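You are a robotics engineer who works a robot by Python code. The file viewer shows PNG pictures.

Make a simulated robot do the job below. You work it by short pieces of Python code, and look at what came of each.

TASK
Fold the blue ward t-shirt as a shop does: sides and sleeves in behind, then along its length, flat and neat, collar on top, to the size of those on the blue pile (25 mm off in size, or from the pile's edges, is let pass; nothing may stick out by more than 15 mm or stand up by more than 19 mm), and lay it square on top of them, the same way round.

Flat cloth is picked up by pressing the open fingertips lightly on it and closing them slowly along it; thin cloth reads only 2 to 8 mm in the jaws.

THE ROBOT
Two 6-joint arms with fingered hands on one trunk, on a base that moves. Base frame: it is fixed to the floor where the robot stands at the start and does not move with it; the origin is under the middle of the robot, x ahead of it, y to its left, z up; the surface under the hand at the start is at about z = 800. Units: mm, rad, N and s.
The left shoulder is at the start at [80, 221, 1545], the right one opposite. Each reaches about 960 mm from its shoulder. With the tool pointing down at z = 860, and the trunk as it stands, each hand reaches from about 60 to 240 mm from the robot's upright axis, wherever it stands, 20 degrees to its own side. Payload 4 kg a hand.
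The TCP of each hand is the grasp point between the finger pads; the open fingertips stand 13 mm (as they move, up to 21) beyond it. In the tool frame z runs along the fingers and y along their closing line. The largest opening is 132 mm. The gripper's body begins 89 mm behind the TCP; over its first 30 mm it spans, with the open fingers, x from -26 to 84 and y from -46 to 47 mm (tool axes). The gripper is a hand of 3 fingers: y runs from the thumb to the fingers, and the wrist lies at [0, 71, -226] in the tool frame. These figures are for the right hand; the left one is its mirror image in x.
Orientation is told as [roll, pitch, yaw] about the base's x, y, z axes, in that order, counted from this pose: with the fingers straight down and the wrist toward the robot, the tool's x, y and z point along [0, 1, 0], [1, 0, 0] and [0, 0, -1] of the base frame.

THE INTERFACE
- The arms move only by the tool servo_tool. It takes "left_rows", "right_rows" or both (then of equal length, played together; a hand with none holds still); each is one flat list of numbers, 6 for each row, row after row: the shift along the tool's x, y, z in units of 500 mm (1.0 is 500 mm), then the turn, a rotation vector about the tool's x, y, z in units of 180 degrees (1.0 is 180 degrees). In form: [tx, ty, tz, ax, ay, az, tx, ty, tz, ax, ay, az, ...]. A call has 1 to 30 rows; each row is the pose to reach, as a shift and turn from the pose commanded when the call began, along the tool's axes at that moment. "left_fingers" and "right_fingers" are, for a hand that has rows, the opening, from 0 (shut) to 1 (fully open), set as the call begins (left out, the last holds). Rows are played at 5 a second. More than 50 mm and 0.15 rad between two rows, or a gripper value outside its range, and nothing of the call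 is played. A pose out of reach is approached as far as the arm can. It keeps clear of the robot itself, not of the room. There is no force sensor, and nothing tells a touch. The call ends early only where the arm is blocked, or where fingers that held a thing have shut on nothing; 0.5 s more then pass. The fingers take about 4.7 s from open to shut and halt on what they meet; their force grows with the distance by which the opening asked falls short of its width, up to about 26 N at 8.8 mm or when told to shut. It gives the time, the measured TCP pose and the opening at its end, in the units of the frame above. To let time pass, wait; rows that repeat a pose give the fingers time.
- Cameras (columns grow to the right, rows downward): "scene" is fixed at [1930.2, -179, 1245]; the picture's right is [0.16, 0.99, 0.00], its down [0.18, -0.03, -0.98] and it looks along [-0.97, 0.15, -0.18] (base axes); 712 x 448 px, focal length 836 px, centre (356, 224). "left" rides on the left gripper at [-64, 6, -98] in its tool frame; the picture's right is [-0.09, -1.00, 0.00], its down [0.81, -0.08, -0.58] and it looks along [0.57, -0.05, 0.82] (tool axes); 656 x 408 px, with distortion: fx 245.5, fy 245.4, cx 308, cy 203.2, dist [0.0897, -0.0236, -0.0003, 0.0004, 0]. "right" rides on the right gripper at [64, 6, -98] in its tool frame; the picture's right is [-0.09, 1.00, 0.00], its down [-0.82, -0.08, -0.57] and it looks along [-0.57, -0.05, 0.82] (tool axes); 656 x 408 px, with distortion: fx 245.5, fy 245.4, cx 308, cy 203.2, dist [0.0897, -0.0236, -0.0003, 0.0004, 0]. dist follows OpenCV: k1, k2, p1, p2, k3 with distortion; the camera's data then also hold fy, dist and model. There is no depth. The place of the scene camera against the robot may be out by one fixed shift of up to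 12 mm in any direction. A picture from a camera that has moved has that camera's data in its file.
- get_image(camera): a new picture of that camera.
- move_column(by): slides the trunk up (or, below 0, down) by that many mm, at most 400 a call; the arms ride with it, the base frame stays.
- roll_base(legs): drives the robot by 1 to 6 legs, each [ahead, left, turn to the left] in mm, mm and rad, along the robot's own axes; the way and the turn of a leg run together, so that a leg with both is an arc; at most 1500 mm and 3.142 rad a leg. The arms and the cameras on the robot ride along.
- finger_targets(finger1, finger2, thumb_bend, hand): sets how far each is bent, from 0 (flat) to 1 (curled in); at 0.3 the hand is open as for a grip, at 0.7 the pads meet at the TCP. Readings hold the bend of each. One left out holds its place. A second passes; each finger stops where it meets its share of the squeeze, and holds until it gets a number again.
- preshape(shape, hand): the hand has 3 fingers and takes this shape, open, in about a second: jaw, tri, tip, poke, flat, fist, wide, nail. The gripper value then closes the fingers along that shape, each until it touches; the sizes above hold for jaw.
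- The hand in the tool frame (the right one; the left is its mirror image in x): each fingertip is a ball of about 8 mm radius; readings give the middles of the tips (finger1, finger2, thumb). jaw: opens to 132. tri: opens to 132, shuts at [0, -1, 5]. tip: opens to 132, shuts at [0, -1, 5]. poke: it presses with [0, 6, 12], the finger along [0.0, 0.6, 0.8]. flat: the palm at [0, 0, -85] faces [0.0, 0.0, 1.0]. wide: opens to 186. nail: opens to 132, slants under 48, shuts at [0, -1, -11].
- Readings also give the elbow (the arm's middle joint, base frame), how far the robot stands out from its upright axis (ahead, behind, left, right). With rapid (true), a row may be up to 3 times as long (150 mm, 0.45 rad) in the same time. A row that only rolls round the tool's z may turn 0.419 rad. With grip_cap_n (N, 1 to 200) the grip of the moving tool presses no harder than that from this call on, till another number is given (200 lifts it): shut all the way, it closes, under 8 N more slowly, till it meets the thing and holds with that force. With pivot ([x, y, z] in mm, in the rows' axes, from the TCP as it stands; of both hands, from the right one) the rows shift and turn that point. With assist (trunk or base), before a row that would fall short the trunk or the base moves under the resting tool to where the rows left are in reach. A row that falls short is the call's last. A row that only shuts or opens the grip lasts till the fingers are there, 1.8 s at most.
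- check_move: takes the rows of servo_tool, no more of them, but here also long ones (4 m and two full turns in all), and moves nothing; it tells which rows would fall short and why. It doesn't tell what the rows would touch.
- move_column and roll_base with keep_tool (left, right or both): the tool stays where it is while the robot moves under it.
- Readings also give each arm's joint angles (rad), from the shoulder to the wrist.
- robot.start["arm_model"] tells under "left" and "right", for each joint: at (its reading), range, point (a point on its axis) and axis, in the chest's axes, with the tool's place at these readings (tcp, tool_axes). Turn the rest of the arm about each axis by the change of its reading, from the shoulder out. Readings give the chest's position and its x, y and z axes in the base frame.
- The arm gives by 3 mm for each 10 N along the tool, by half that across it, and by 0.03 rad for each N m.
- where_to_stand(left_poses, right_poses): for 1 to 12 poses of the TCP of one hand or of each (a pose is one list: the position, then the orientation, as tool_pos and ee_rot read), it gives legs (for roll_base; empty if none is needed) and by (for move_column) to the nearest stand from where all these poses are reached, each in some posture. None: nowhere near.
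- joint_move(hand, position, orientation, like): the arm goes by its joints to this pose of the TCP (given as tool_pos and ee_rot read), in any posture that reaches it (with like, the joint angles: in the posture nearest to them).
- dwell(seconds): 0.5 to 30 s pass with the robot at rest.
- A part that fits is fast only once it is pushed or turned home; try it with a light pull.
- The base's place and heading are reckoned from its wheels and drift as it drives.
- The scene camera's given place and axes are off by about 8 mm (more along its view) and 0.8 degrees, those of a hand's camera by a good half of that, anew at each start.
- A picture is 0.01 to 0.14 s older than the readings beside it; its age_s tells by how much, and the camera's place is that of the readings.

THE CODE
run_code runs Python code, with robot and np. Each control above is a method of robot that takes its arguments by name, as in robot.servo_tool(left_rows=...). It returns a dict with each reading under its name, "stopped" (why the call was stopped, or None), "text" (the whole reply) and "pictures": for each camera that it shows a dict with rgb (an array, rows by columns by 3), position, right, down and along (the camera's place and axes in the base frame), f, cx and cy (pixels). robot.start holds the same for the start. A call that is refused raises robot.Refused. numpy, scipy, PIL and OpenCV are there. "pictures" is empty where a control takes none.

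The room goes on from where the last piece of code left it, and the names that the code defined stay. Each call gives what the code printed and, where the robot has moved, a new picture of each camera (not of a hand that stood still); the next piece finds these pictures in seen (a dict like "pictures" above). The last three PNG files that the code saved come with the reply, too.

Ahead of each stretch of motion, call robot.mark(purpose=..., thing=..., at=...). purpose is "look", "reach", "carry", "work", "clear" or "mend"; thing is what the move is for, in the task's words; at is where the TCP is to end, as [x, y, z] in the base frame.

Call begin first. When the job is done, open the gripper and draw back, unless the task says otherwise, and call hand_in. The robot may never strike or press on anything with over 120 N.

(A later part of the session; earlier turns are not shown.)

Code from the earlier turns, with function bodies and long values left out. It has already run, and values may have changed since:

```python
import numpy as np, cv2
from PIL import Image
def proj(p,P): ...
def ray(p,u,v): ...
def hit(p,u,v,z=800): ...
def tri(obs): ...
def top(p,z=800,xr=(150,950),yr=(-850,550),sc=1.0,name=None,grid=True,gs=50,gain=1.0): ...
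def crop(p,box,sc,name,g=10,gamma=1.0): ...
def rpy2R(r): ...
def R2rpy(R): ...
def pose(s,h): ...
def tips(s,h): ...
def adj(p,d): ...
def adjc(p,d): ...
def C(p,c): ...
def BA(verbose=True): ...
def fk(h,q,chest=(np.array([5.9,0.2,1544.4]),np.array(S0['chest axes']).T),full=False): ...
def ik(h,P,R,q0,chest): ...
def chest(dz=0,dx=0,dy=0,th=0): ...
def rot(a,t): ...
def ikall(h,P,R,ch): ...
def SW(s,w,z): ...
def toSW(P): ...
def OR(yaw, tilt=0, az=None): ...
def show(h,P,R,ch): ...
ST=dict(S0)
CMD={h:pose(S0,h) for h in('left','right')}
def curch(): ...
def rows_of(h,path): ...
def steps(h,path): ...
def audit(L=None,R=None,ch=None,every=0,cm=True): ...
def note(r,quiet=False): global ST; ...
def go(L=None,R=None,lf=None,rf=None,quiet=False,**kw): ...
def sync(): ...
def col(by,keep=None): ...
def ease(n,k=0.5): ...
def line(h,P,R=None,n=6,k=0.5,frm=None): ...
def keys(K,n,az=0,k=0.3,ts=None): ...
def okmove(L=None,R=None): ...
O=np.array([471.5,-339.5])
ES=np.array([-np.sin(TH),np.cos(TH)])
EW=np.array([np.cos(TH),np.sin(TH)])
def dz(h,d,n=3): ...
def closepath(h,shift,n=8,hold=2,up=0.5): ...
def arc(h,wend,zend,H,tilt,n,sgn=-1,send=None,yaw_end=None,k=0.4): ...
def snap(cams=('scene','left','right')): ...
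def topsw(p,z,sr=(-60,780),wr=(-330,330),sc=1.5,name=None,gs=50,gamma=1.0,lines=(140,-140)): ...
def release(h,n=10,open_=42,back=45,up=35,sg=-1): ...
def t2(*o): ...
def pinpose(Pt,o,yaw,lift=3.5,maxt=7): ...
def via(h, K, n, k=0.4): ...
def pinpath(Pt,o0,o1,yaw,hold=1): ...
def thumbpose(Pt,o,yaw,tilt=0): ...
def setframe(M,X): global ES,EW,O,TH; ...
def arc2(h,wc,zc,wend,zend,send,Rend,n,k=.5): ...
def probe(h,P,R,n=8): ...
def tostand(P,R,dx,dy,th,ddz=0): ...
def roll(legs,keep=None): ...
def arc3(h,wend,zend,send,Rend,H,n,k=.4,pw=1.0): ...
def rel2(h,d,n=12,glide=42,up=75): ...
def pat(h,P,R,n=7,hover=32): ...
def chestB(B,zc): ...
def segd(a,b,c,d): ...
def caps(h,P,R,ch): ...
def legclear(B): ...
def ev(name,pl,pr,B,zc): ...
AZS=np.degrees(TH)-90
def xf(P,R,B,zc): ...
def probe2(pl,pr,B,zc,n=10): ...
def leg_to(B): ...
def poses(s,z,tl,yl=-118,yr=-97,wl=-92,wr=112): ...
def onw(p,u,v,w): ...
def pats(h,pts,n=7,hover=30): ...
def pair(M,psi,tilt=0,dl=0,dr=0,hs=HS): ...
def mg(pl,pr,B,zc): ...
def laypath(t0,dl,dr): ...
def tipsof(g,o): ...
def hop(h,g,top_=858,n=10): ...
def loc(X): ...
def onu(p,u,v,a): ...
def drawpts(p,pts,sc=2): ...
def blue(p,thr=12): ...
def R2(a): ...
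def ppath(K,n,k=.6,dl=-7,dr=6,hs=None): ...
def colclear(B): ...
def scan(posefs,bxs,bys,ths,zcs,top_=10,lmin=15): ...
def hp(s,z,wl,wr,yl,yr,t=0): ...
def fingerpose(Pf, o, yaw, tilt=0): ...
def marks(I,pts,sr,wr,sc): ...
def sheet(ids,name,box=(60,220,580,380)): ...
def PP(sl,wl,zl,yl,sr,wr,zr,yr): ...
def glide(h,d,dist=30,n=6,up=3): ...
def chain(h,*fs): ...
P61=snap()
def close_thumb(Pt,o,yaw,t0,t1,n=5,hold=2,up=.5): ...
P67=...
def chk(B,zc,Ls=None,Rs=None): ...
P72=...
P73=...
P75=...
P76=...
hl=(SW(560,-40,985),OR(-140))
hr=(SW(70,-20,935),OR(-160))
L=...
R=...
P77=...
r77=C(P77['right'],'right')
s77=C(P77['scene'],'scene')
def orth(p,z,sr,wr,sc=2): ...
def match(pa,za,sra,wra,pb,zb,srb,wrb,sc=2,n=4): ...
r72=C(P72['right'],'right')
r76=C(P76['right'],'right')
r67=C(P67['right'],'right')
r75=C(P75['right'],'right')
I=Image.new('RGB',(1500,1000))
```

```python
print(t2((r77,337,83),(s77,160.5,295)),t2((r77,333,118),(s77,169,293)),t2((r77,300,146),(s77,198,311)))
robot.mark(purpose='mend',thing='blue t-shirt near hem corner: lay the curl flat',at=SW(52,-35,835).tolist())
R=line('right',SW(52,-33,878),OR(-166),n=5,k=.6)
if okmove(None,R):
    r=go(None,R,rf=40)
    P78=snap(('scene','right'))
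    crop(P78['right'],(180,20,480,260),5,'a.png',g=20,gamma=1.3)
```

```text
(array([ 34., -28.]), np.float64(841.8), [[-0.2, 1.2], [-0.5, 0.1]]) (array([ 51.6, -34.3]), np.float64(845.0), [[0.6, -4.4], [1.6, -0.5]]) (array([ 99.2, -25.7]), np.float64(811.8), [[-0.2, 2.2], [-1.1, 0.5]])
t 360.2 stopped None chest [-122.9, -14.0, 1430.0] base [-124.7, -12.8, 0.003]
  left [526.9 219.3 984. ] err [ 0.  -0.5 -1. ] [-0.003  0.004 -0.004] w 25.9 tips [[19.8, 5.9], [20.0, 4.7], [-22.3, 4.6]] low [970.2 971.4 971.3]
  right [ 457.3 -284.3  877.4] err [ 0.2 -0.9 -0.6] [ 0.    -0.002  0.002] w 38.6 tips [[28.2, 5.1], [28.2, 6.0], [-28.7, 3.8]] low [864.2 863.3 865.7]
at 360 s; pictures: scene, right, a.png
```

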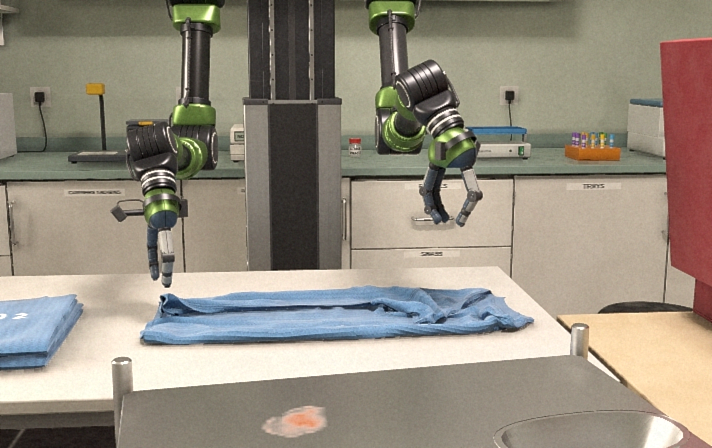

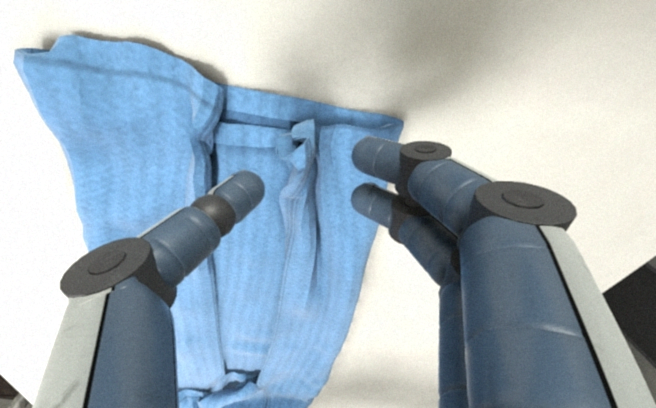

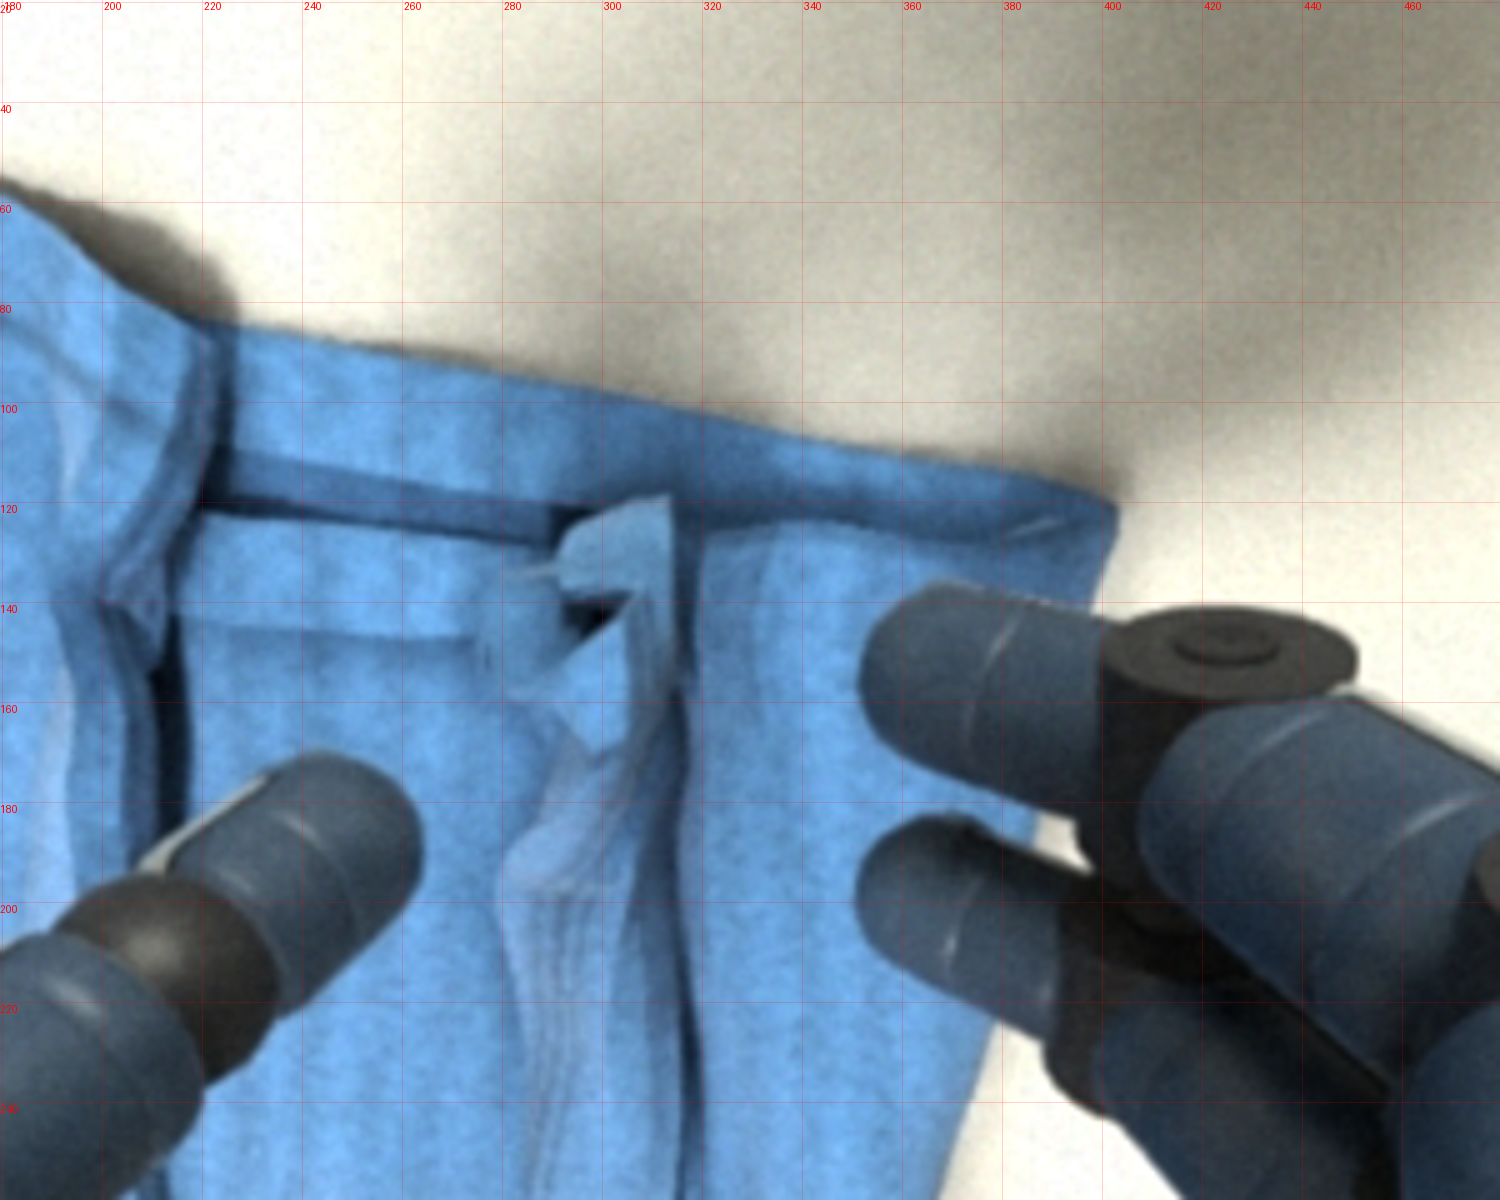

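```python
g=(SW(50,-33,835),OR(-166))
r=go(None,line('right',*g,n=4,k=.8))
r=go(None,[g]*3,rf=0)
R=via('right',[(SW(50,-55,885),OR(-166)),(SW(48,-130,897),OR(-164)),(SW(46,-195,868),OR(-164)),(SW(45,-212,845),OR(-165))],13,k=.5)
audit(None,R,cm=False)
if okmove(None,R):
    r=go(None,R)
    P79=snap(('scene','right'))
    crop(P79['scene'],(100,230,360,360),6,'a.png',g=0)
    topsw(C(P79['right'],'right'),806,sr=(-20,400),wr=(-280,160),sc=2.2,name='c.png',gamma=1.2,lines=(),gs=50)
```

```text
t 361.5 stopped None chest [-122.8, -14.0, 1430.0] base [-124.7, -12.8, 0.003]
  left [526.9 219.3 983.9] err [ 0.  -0.5 -1.1] [-0.003  0.004 -0.004] w 25.9 tips [[19.8, 5.9], [20.0, 4.7], [-22.3, 4.6]] low [970.1 971.3 971.2]
  right [ 456.9 -286.3  834.3] err [ 0.1 -0.9 -0.7] [-0.001 -0.002  0.002] w 38.6 tips [[28.2, 5.1], [28.2, 6.0], [-28.7, 3.8]] low [821.2 820.2 822.6]
t 364.0 stopped None chest [-122.8, -14.0, 1430.0] base [-124.7, -12.8, 0.003]
  left [526.9 219.3 983.9] err [ 0.  -0.5 -1.1] [-0.003  0.004 -0.004] w 25.9 tips [[19.8, 5.9], [20.0, 4.7], [-22.3, 4.6]] low [970.1 971.3 971.2]
  right [ 456.9 -286.2  834.3] err [ 0.1 -0.8 -0.7] [-0.001 -0.002  0.002] w 0.0 tips [[3.8, 5.9], [4.1, 5.3], [-5.8, 2.8]] low [820.4 821.  823.5]
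right 13 step 24.2 0.010 min margin 0.28 at 3 max dq 0.08
t 367.1 stopped None chest [-124.0, -13.8, 1430.1] base [-124.7, -12.8, 0.003]
  left [526.9 219.4 984.1] err [ 0.  -0.4 -0.9] [-0.003  0.004 -0.004] w 25.9 tips [[19.8, 5.9], [20.0, 4.7], [-22.3, 4.6]] low [970.3 971.5 971.4]
  right [ 279.1 -263.7  844.6] err [-0.  -0.4 -0.4] [-0.001  0.002  0.004] w 0.0 tips [[3.8, 5.9], [4.1, 5.3], [-5.8, 2.8]] low [830.7 831.3 833.8]
at 367 s; pictures: scene, right, a.png, c.png
```

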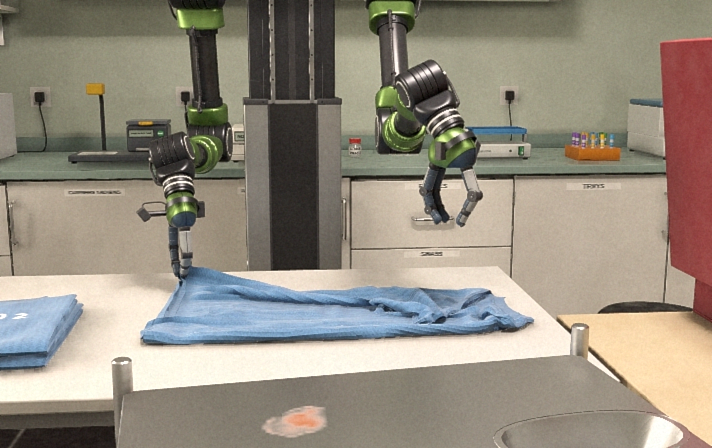

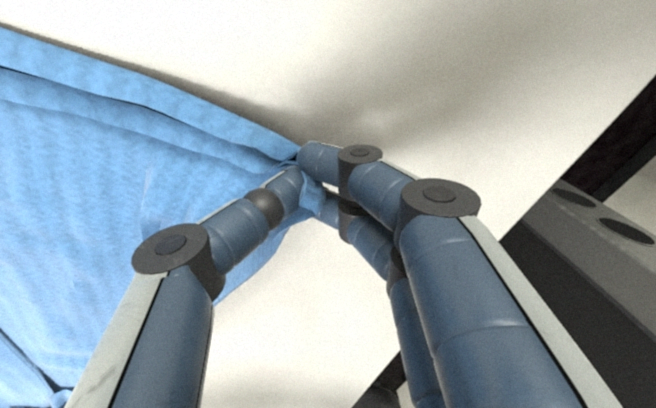

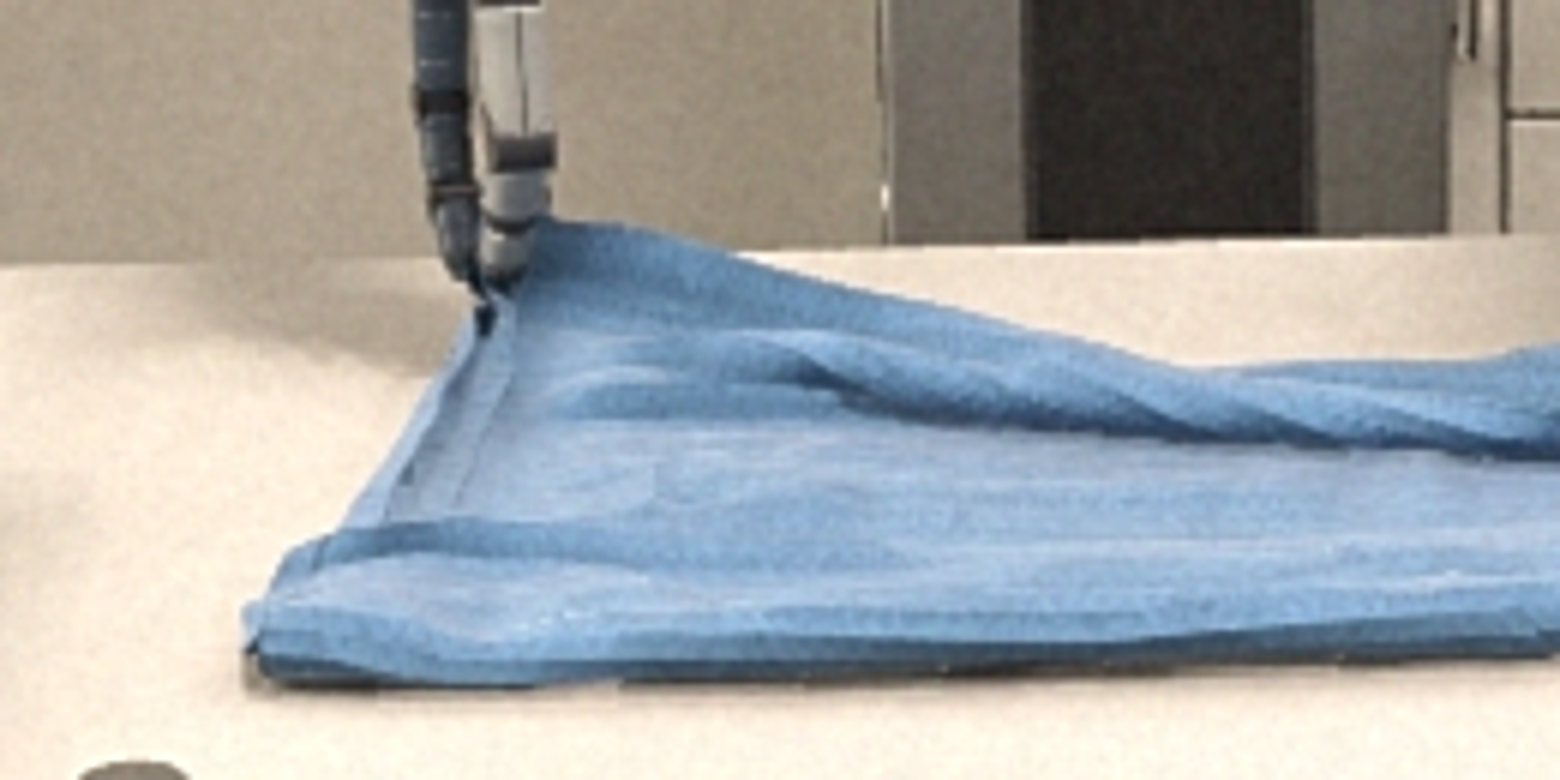

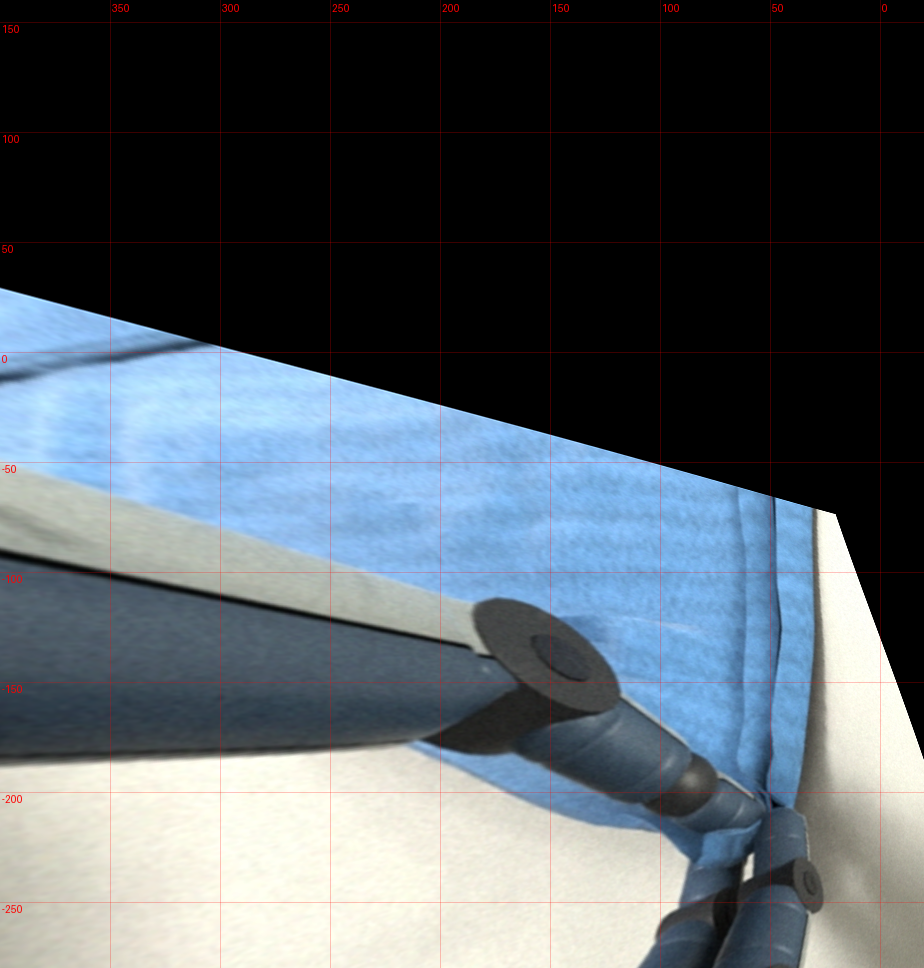

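```python
R=via('right',[(SW(45,-185,864),OR(-165)),(SW(45,-135,872),OR(-165)),(SW(46,-88,860),OR(-166)),(SW(47,-62,830),OR(-168))],12,k=.5)
if okmove(None,R):
    robot.mark(purpose='mend',thing='blue t-shirt near hem corner: fold in again',at=R[-1][0].tolist())
    r=go(None,R)
    P80=snap(('scene','right'))
    crop(P80['scene'],(100,230,360,360),6,'a.png',g=0)
    topsw(C(P80['right'],'right'),808,sr=(-20,400),wr=(-280,160),sc=2.2,name='c.png',gamma=1.2,lines=(),gs=50)
```

```text
t 370.2 stopped None chest [-122.9, -14.0, 1430.0] base [-124.7, -12.8, 0.003]
  left [527.1 219.3 984. ] err [ 0.2 -0.5 -1. ] [-0.003  0.004 -0.004] w 25.9 tips [[19.8, 5.9], [20.0, 4.7], [-22.3, 4.6]] low [970.2 971.4 971.3]
  right [ 427.6 -284.5  829.5] err [-0.1 -0.5 -0.5] [-0.     0.002  0.003] w 0.0 tips [[3.8, 5.9], [4.1, 5.3], [-5.8, 2.8]] low [815.6 816.2 818.7]
at 370 s; pictures: scene, right, a.png, c.png
```

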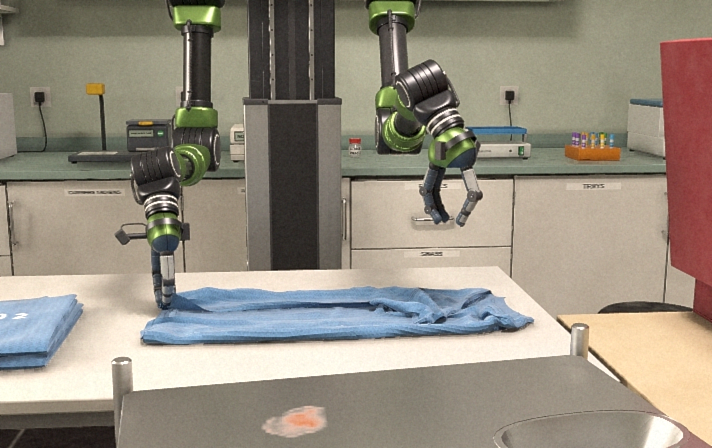

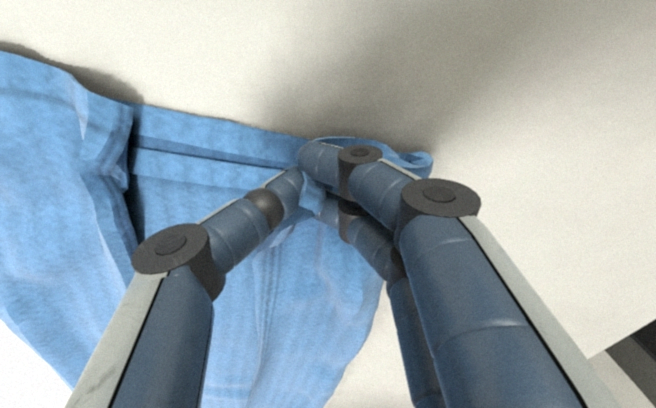

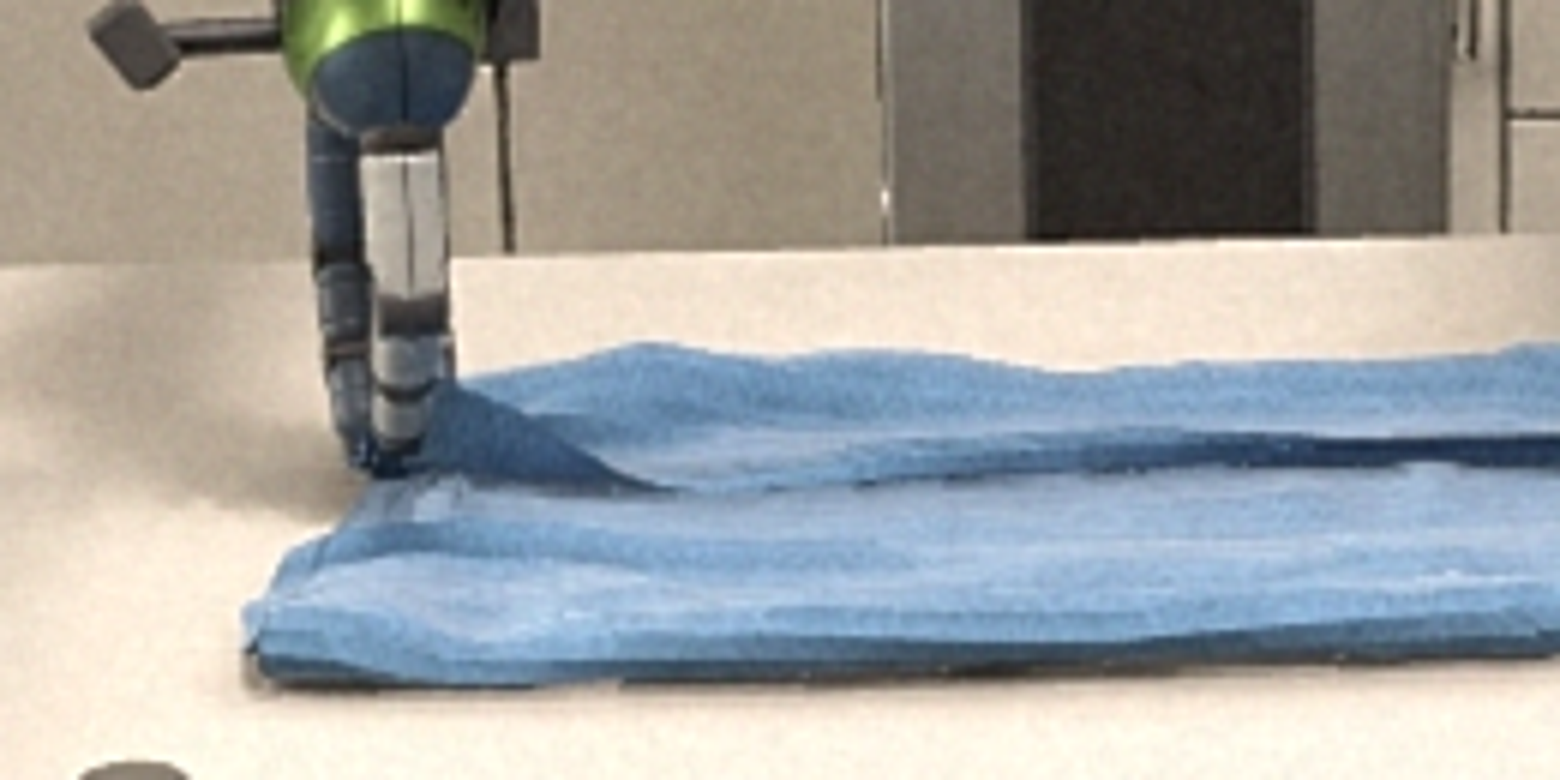

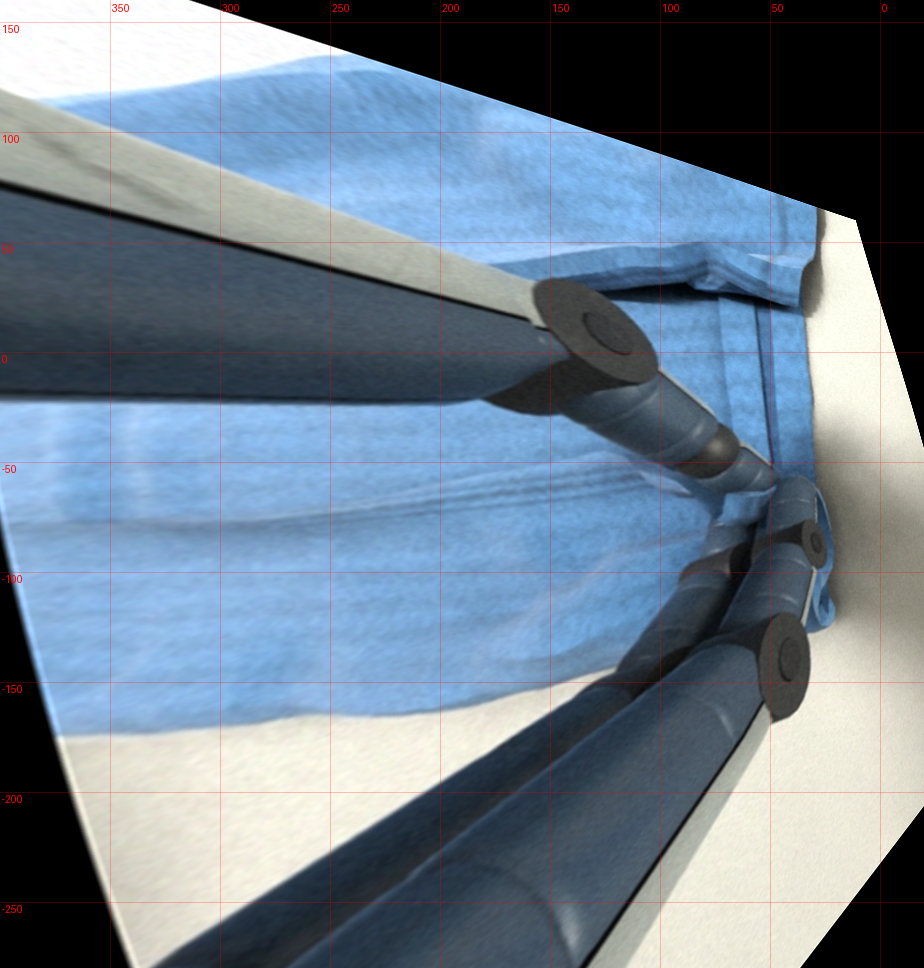

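```python
def two(sl,wl,sr,wr,z,yl,yr,t=0): return (SW(sl,wl,z),OR(yl,t,AZS)),(SW(sr,wr,z),OR(yr,t,AZS))
def rideposes(D):
    ds,dw=D,-0.105*D
    return [two(50,-105,58,102,815,-108,-98),two(160,-117,168,90,968,-110,-100),two(530-ds,-155-dw,545-ds,48-dw,968,-112,-102),two(632-ds,-170-dw,650-ds,30-dw,818,-114,-104),two(600-ds,-166-dw,618-ds,34-dw,920,-114,-104)]
for D in (370,440):
    print('D',D);scan(rideposes(D),[-80,-40,0],[-420,-380,-340],[20,30,40,50],[1430,1494,1550],top_=6)
for B in [(-42,-360,25),(-40,-380,40)]:
    for D in (370,440):
        e=np.array(B[:2])+D*(ES-0.105*EW);Bf=np.array([*e,np.radians(B[2])]);print(B,D,e.round(),legclear(Bf),round(colclear(Bf)))
```

```text
D 370
(0.33, 0, -380, 40, 1550, [0.69, 0.46, 0.48, 0.93, 0.7], [0.97, 0.75, 0.7, 0.33, 0.63], [1.0, 28.0, 24.0, 65.0, 40.0], 25.0)
(0.29, 0, -380, 30, 1494, [0.48, 0.29, 0.31, 0.83, 0.54], [0.88, 0.66, 0.61, 0.5, 0.55], [-2.0, 38.0, 34.0, 58.0, 43.0], 35.0)
(0.28, -40, -420, 40, 1430, [0.47, 0.28, 0.3, 0.79, 0.5], [0.73, 0.54, 0.55, 0.63, 0.49], [-6.0, 45.0, 40.0, 48.0, 44.0], 20.0)
(0.23, -40, -420, 30, 1430, [0.41, 0.23, 0.25, 0.75, 0.46], [0.79, 0.6, 0.55, 0.27, 0.51], [3.0, 45.0, 40.0, 58.0, 44.0], 21.0)
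(0.23, -80, -420, 40, 1430, [0.54, 0.33, 0.35, 0.83, 0.54], [0.75, 0.57, 0.59, 0.51, 0.57], [-12.0, 36.0, 31.0, 46.0, 35.0], 46.0)
(0.21, 0, -380, 40, 1494, [0.54, 0.33, 0.35, 0.86, 0.57], [0.83, 0.63, 0.62, 0.7, 0.54], [-14.0, 35.0, 31.0, 51.0, 41.0], 25.0)
D 440
(0.36, 0, -380, 40, 1550, [0.69, 0.46, 0.39, 0.91, 0.61], [0.97, 0.75, 0.7, 0.81, 0.72], [1.0, 28.0, 1.0, 43.0, 22.0], 25.0)
(0.34, 0, -380, 30, 1550, [0.63, 0.41, 0.34, 0.86, 0.56], [0.96, 0.74, 0.75, 0.49, 0.71], [13.0, 33.0, 9.0, 53.0, 27.0], 35.0)
(0.34, -40, -420, 40, 1494, [0.64, 0.42, 0.36, 0.85, 0.56], [0.89, 0.67, 0.62, 0.8, 0.64], [-1.0, 36.0, 15.0, 39.0, 26.0], 20.0)
(0.32, -80, -420, 40, 1494, [0.6, 0.46, 0.41, 0.81, 0.61], [0.92, 0.72, 0.64, 0.51, 0.71], [-3.0, 27.0, 6.0, 39.0, 18.0], 46.0)
(0.3, -40, -420, 30, 1494, [0.57, 0.37, 0.3, 0.8, 0.52], [0.96, 0.68, 0.68, 0.39, 0.65], [10.0, 38.0, 19.0, 51.0, 29.0], 21.0)
(0.29, 0, -340, 30, 1550, [0.61, 0.36, 0.29, 0.8, 0.51], [0.96, 0.76, 0.69, 0.71, 0.77], [-2.0, 22.0, -5.0, 40.0, 15.0], 70.0)
(-42, -360, 25) 370 [-25.  12.] [401.  75.] 180
(-42, -360, 25) 440 [-21.  82.] [464.  32.] 182
(-40, -380, 40) 370 [-23.  -8.] [349. 120.] 140
(-40, -380, 40) 440 [-19.  62.] [414.  72.] 141
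at 370 s; pictures: none, as the robot has not moved
```

```python
for B,zc in [((-10,-370,35),1550),((-10,-370,35),1585),((10,-360,35),1585),((0,-365,30),1570)]:
    Bx=np.array([B[0],B[1],np.radians(B[2])]);print(B,zc,legclear(Bx),round(colclear(Bx)))
    D=400;ds,dw=D,-0.105*D
    ps=rideposes(D)+[two(520-ds,-157-dw,538-ds,43-dw,1080,-114,-104),two(400-ds,-145-dw,418-ds,55-dw,1190,-114,-104),two(450-ds,-145-dw,468-ds,55-dw,1190,-114,-104,-20)]
    m=np.array([mg(*p,Bx,zc) for p in ps]);print(m.T.round(2))
    e=Bx[:2]+D*(ES-0.105*EW);print('end',e.round(),legclear(np.array([*e,Bx[2]])))
```

```text
(-10, -370, 35) 1550 [ 46. 405.] 115
[[ 0.69  0.43  0.41  0.94  0.63  0.18 -0.14 -0.02]
 [ 0.99  0.77  0.76  0.35  0.69  0.5   0.08  0.38]
 [ 3.14 26.24 13.39 59.22 30.98 29.18 27.81 17.63]]
end [ 9. 32.] [385.  58.]
(-10, -370, 35) 1585 [ 46. 405.] 115
[[ -9.     0.51   0.49  -9.     0.72   0.25  -0.08   0.01]
 [ -9.     0.83   0.82  -9.     0.76   0.59   0.17   0.44]
 [-99.    25.08  11.52 -99.    33.26  21.27  28.83  16.93]]
end [ 9. 32.] [385.  58.]
(10, -360, 35) 1585 [ 42. 389.] 95
[[  0.48   0.48   0.46  -9.     0.69   0.22  -0.11  -0.02]
 [  0.92   0.81   0.8   -9.     0.73   0.57   0.15   0.42]
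 [ 14.79  25.94  12.22 -99.    33.84  22.97  18.16  10.75]]
end [29. 42.] [388.  36.]
(0, -365, 30) 1570 [ 48. 395.] 117
[[  0.69   0.43   0.41  -9.     0.65   0.18  -0.15  -0.05]
 [  0.87   0.79   0.78  -9.     0.72   0.56   0.15   0.43]
 [ 15.81  28.22  15.29 -99.    34.55  26.64  34.77  24.74]]
end [19. 37.] [396.  35.]
at 370 s; pictures: none, as the robot has not moved
```

```python
B7=np.array([-10,-370,np.radians(35)]);Z7=1550
hr=xf(SW(62,95,985),OR(-110),B7,Z7);print(hr[0],toSW(hr[0]))
R=chain('right',lambda:glide('right',EW,dist=26,up=1),lambda:via('right',[(CMD['right'][0]+[6,0,26],CMD['right'][1]),hr],6,k=.5))
audit(None,R,cm=False)
if okmove(None,R):
    robot.mark(purpose='clear',thing='blue t-shirt near hem corner',at=hr[0].tolist())
    r=go(None,R,rf=30)
    robot.mark(purpose='reach',thing='blue t-shirt hem',at=SW(62,95,985).tolist())
    r=col(Z7-ST['chest position'][2])
    lg=leg_to(B7);print(lg)
    r=roll([lg])
    P81=snap()
    crop(P81['scene'],(60,170,600,400),3,'a.png',g=0)
    topsw(C(P81['left'],'left'),810,sr=(-20,740),wr=(-260,180),sc=2,name='b.png',gamma=.7,lines=(),gs=50)
    topsw(C(P81['right'],'right'),808,sr=(-20,740),wr=(-260,180),sc=2,name='c.png',gamma=1.2,lines=(),gs=50)
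```

```text
[ 407.907 -289.369  865.   ] [ 38.687 -80.742]
right 12 step 19.1 0.104 min margin 0.27 at 6 max dq 0.12
t 373.9 stopped None chest [-123.5, -14.0, 1430.1] base [-124.7, -12.8, 0.003]
  left [526.7 219.3 984.3] err [-0.2 -0.5 -0.7] [-0.003  0.004 -0.004] w 25.9 tips [[19.8, 5.9], [20.0, 4.7], [-22.3, 4.6]] low [970.5 971.7 971.6]
  right [ 408.6 -289.4  864.9] err [ 0.7 -0.  -0.1] [-0.002 -0.002 -0.005] w 29.6 tips [[23.2, 4.8], [22.9, 5.3], [-24.7, 3.5]] low [852.1 851.6 853.4]
t 375.8 stopped None chest [-123.2, -14.1, 1550.4] base [-124.7, -12.8, 0.003]
  left [ 526.7  219.6 1103.3] err [0. 0. 0.] [0. 0. 0.] w 25.9 tips [[19.8, 5.9], [20.0, 4.7], [-22.3, 4.6]] low [1089.5 1090.7 1090.6]
  right [ 408.1 -290.5  983.5] err [0. 0. 0.] [0. 0. 0.] w 29.6 tips [[23.2, 4.8], [22.9, 5.3], [-24.7, 3.5]] low [970.8 970.2 972. ]
[1.4385279543743914, -380.9999780686599, 0.6078652381980153]
t 378.9 stopped None chest [-9.9, -371.4, 1550.0] base [-17.5, -368.8, 0.608]
  left [ 392.3  190.1 1104.7] err [0. 0. 0.] [0. 0. 0.] w 25.9 tips [[19.8, 5.9], [20.0, 4.7], [-22.3, 4.6]] low [1090.8 1091.9 1092.1]
  right [ 583.3 -296.5  984.3] err [0. 0. 0.] [0. 0. 0.] w 29.6 tips [[23.2, 4.8], [22.9, 5.3], [-24.7, 3.5]] low [971.4 971.  972.8]
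at 379 s; pictures: scene, right, left, a.png, b.png, c.png
```

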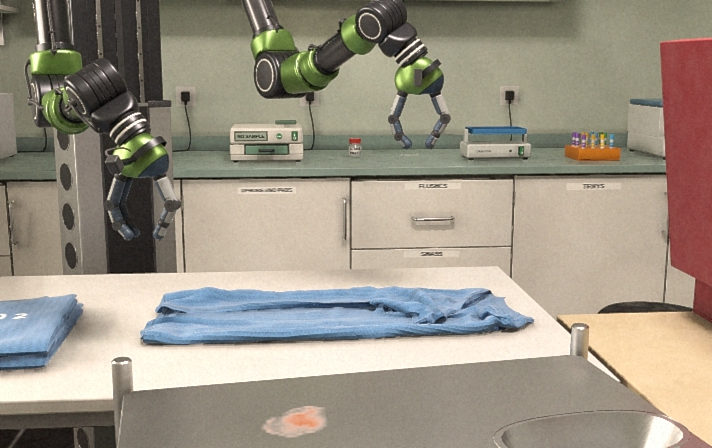

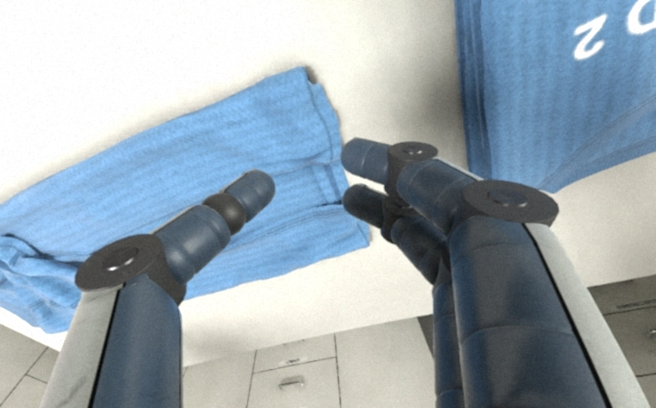

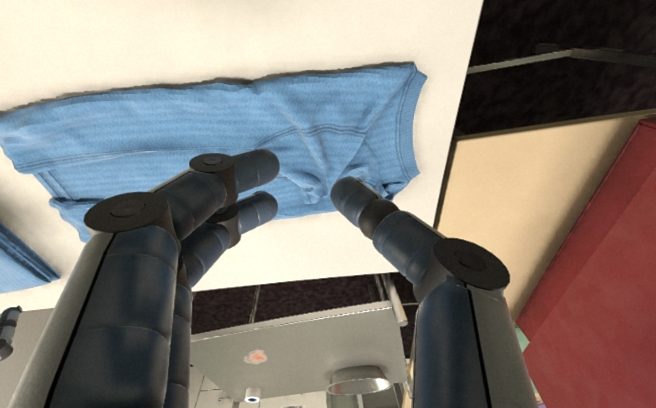

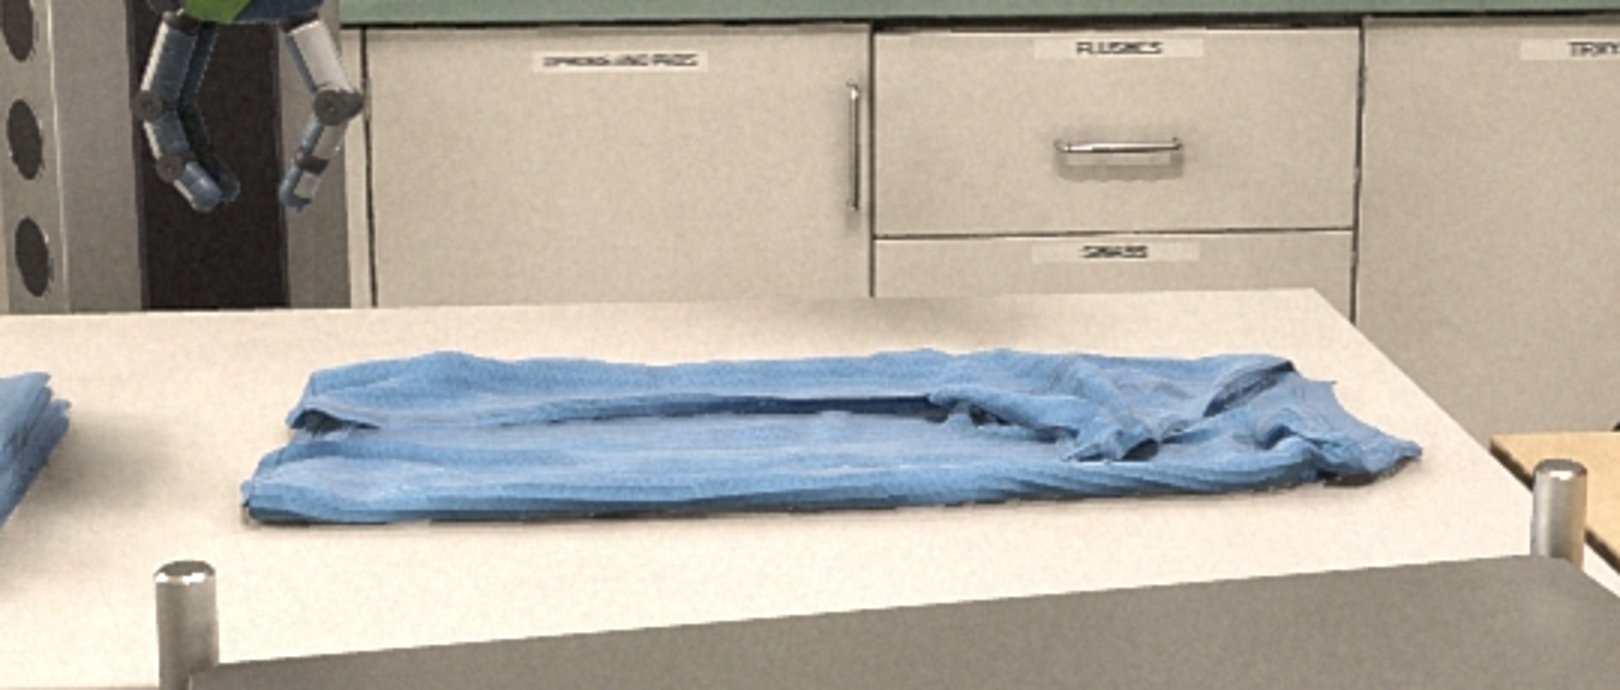

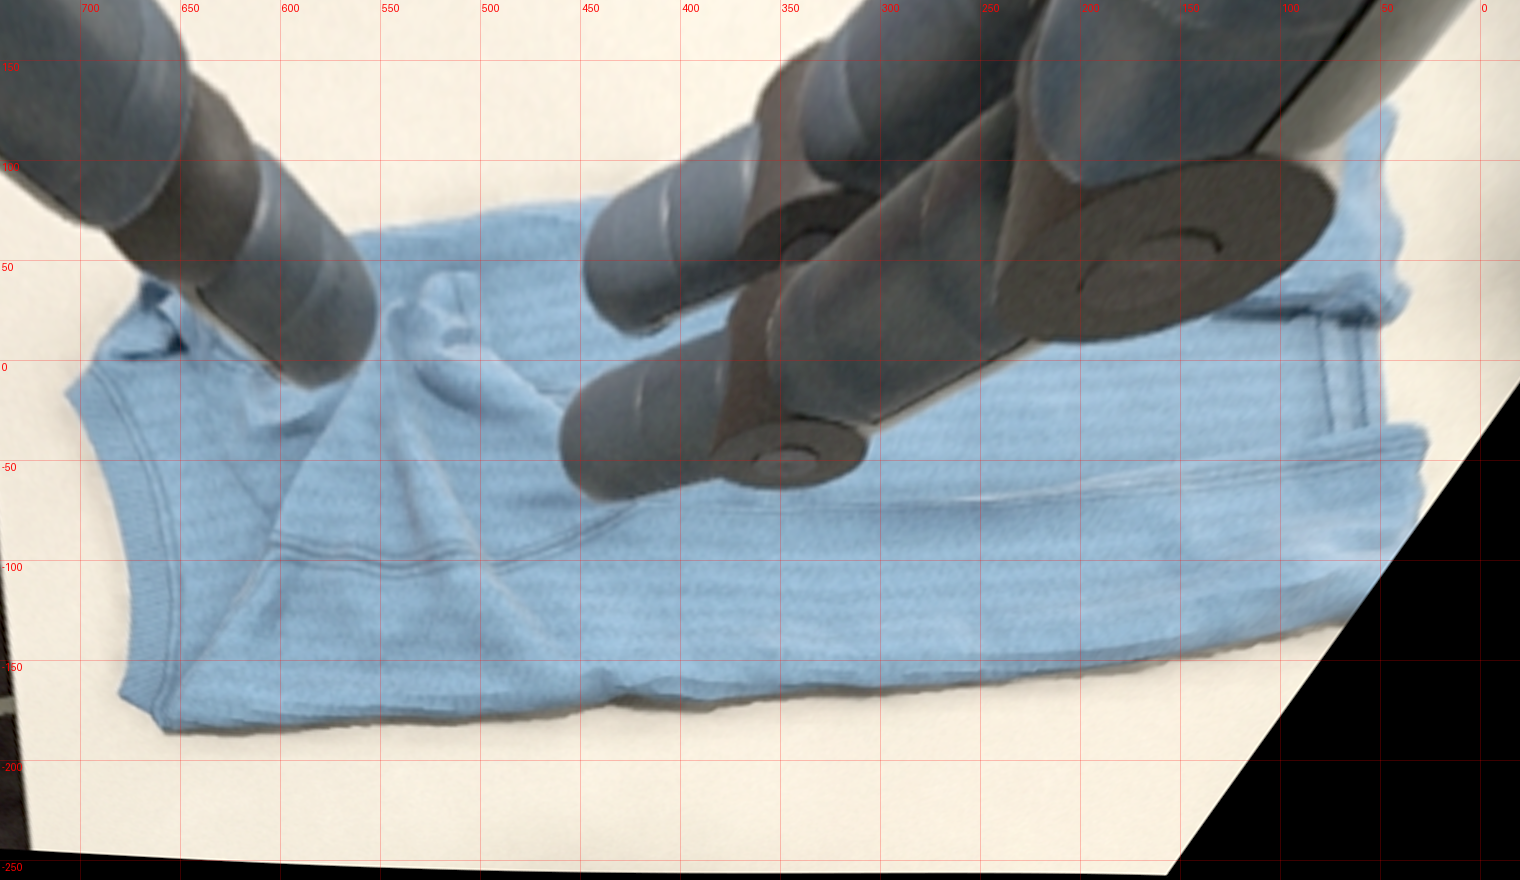

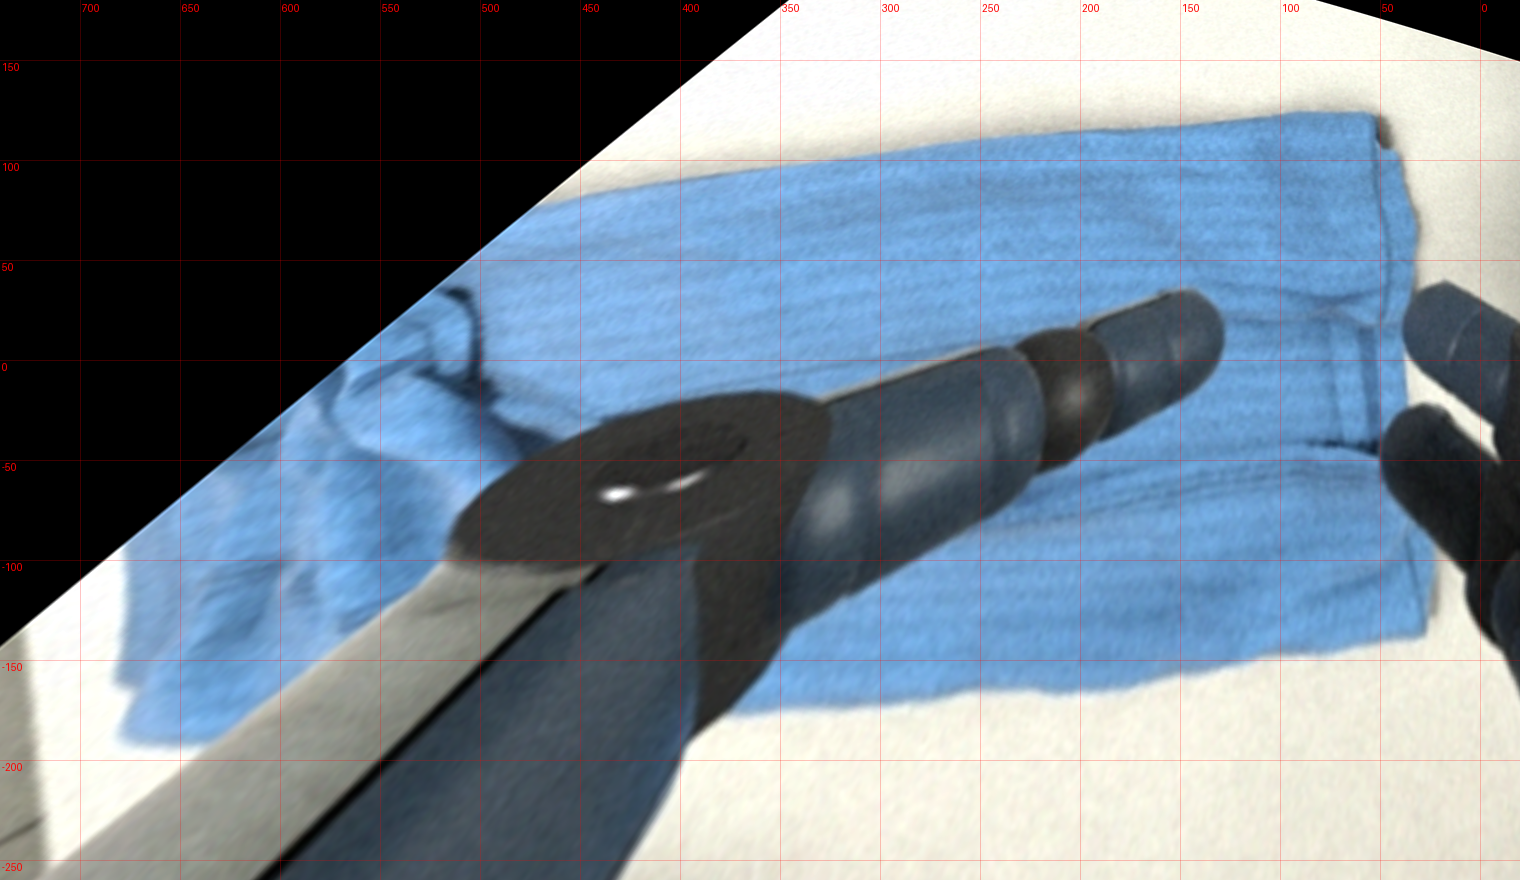

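```python
hl=(SW(55,-92,885),OR(-108));hr=(SW(64,102,885),OR(-98))
L=via('left',[(SW(300,-150,1020),OR(-106)),(SW(110,-105,925),OR(-108)),hl],20,k=.6)
R=line('right',*hr,n=20,k=.9)
audit(L,R,cm=False)
print([round(mg(a,b,np.array(ST['robot x, y, heading']),1550)[2]) for a,b in list(zip(L,R))[10:]])
if okmove(L,R):
    r=go(L,R,lf=46,rf=46)
    P82=snap()
    topsw(C(P82['left'],'left'),808,sr=(-20,180),wr=(-160,140),sc=3.4,name='b.png',gamma=.7,lines=(),gs=20)
    topsw(C(P82['right'],'right'),808,sr=(-20,180),wr=(-160,140),sc=3.4,name='c.png',gamma=1.2,lines=(),gs=20)
```

```text
left 20 step 33.4 0.005 min margin 0.44 at 12 max dq 0.07
right 20 step 7.2 0.015 min margin 0.69 at 0 max dq 0.03
[172, 142, 113, 85, 59, 36, 16, 0, -12, -21]
t 383.6 stopped None chest [-10.5, -371.8, 1550.0] base [-17.6, -368.7, 0.608]
  left [ 399.  -271.2  885. ] err [-0.2  0.3 -0. ] [0.003 0.002 0.003] w 46.9 tips [[31.0, 4.9], [31.5, 5.1], [-32.0, 3.8]] low [872.1 871.8 873.3]
  right [ 592.1 -291.8  884.9] err [-0.3  0.1 -0.1] [-0.002  0.002 -0.002] w 45.2 tips [[31.4, 5.5], [30.7, 5.4], [-31.9, 4.4]] low [871.4 871.6 872.4]
at 384 s; pictures: scene, right, left, b.png, c.png
```

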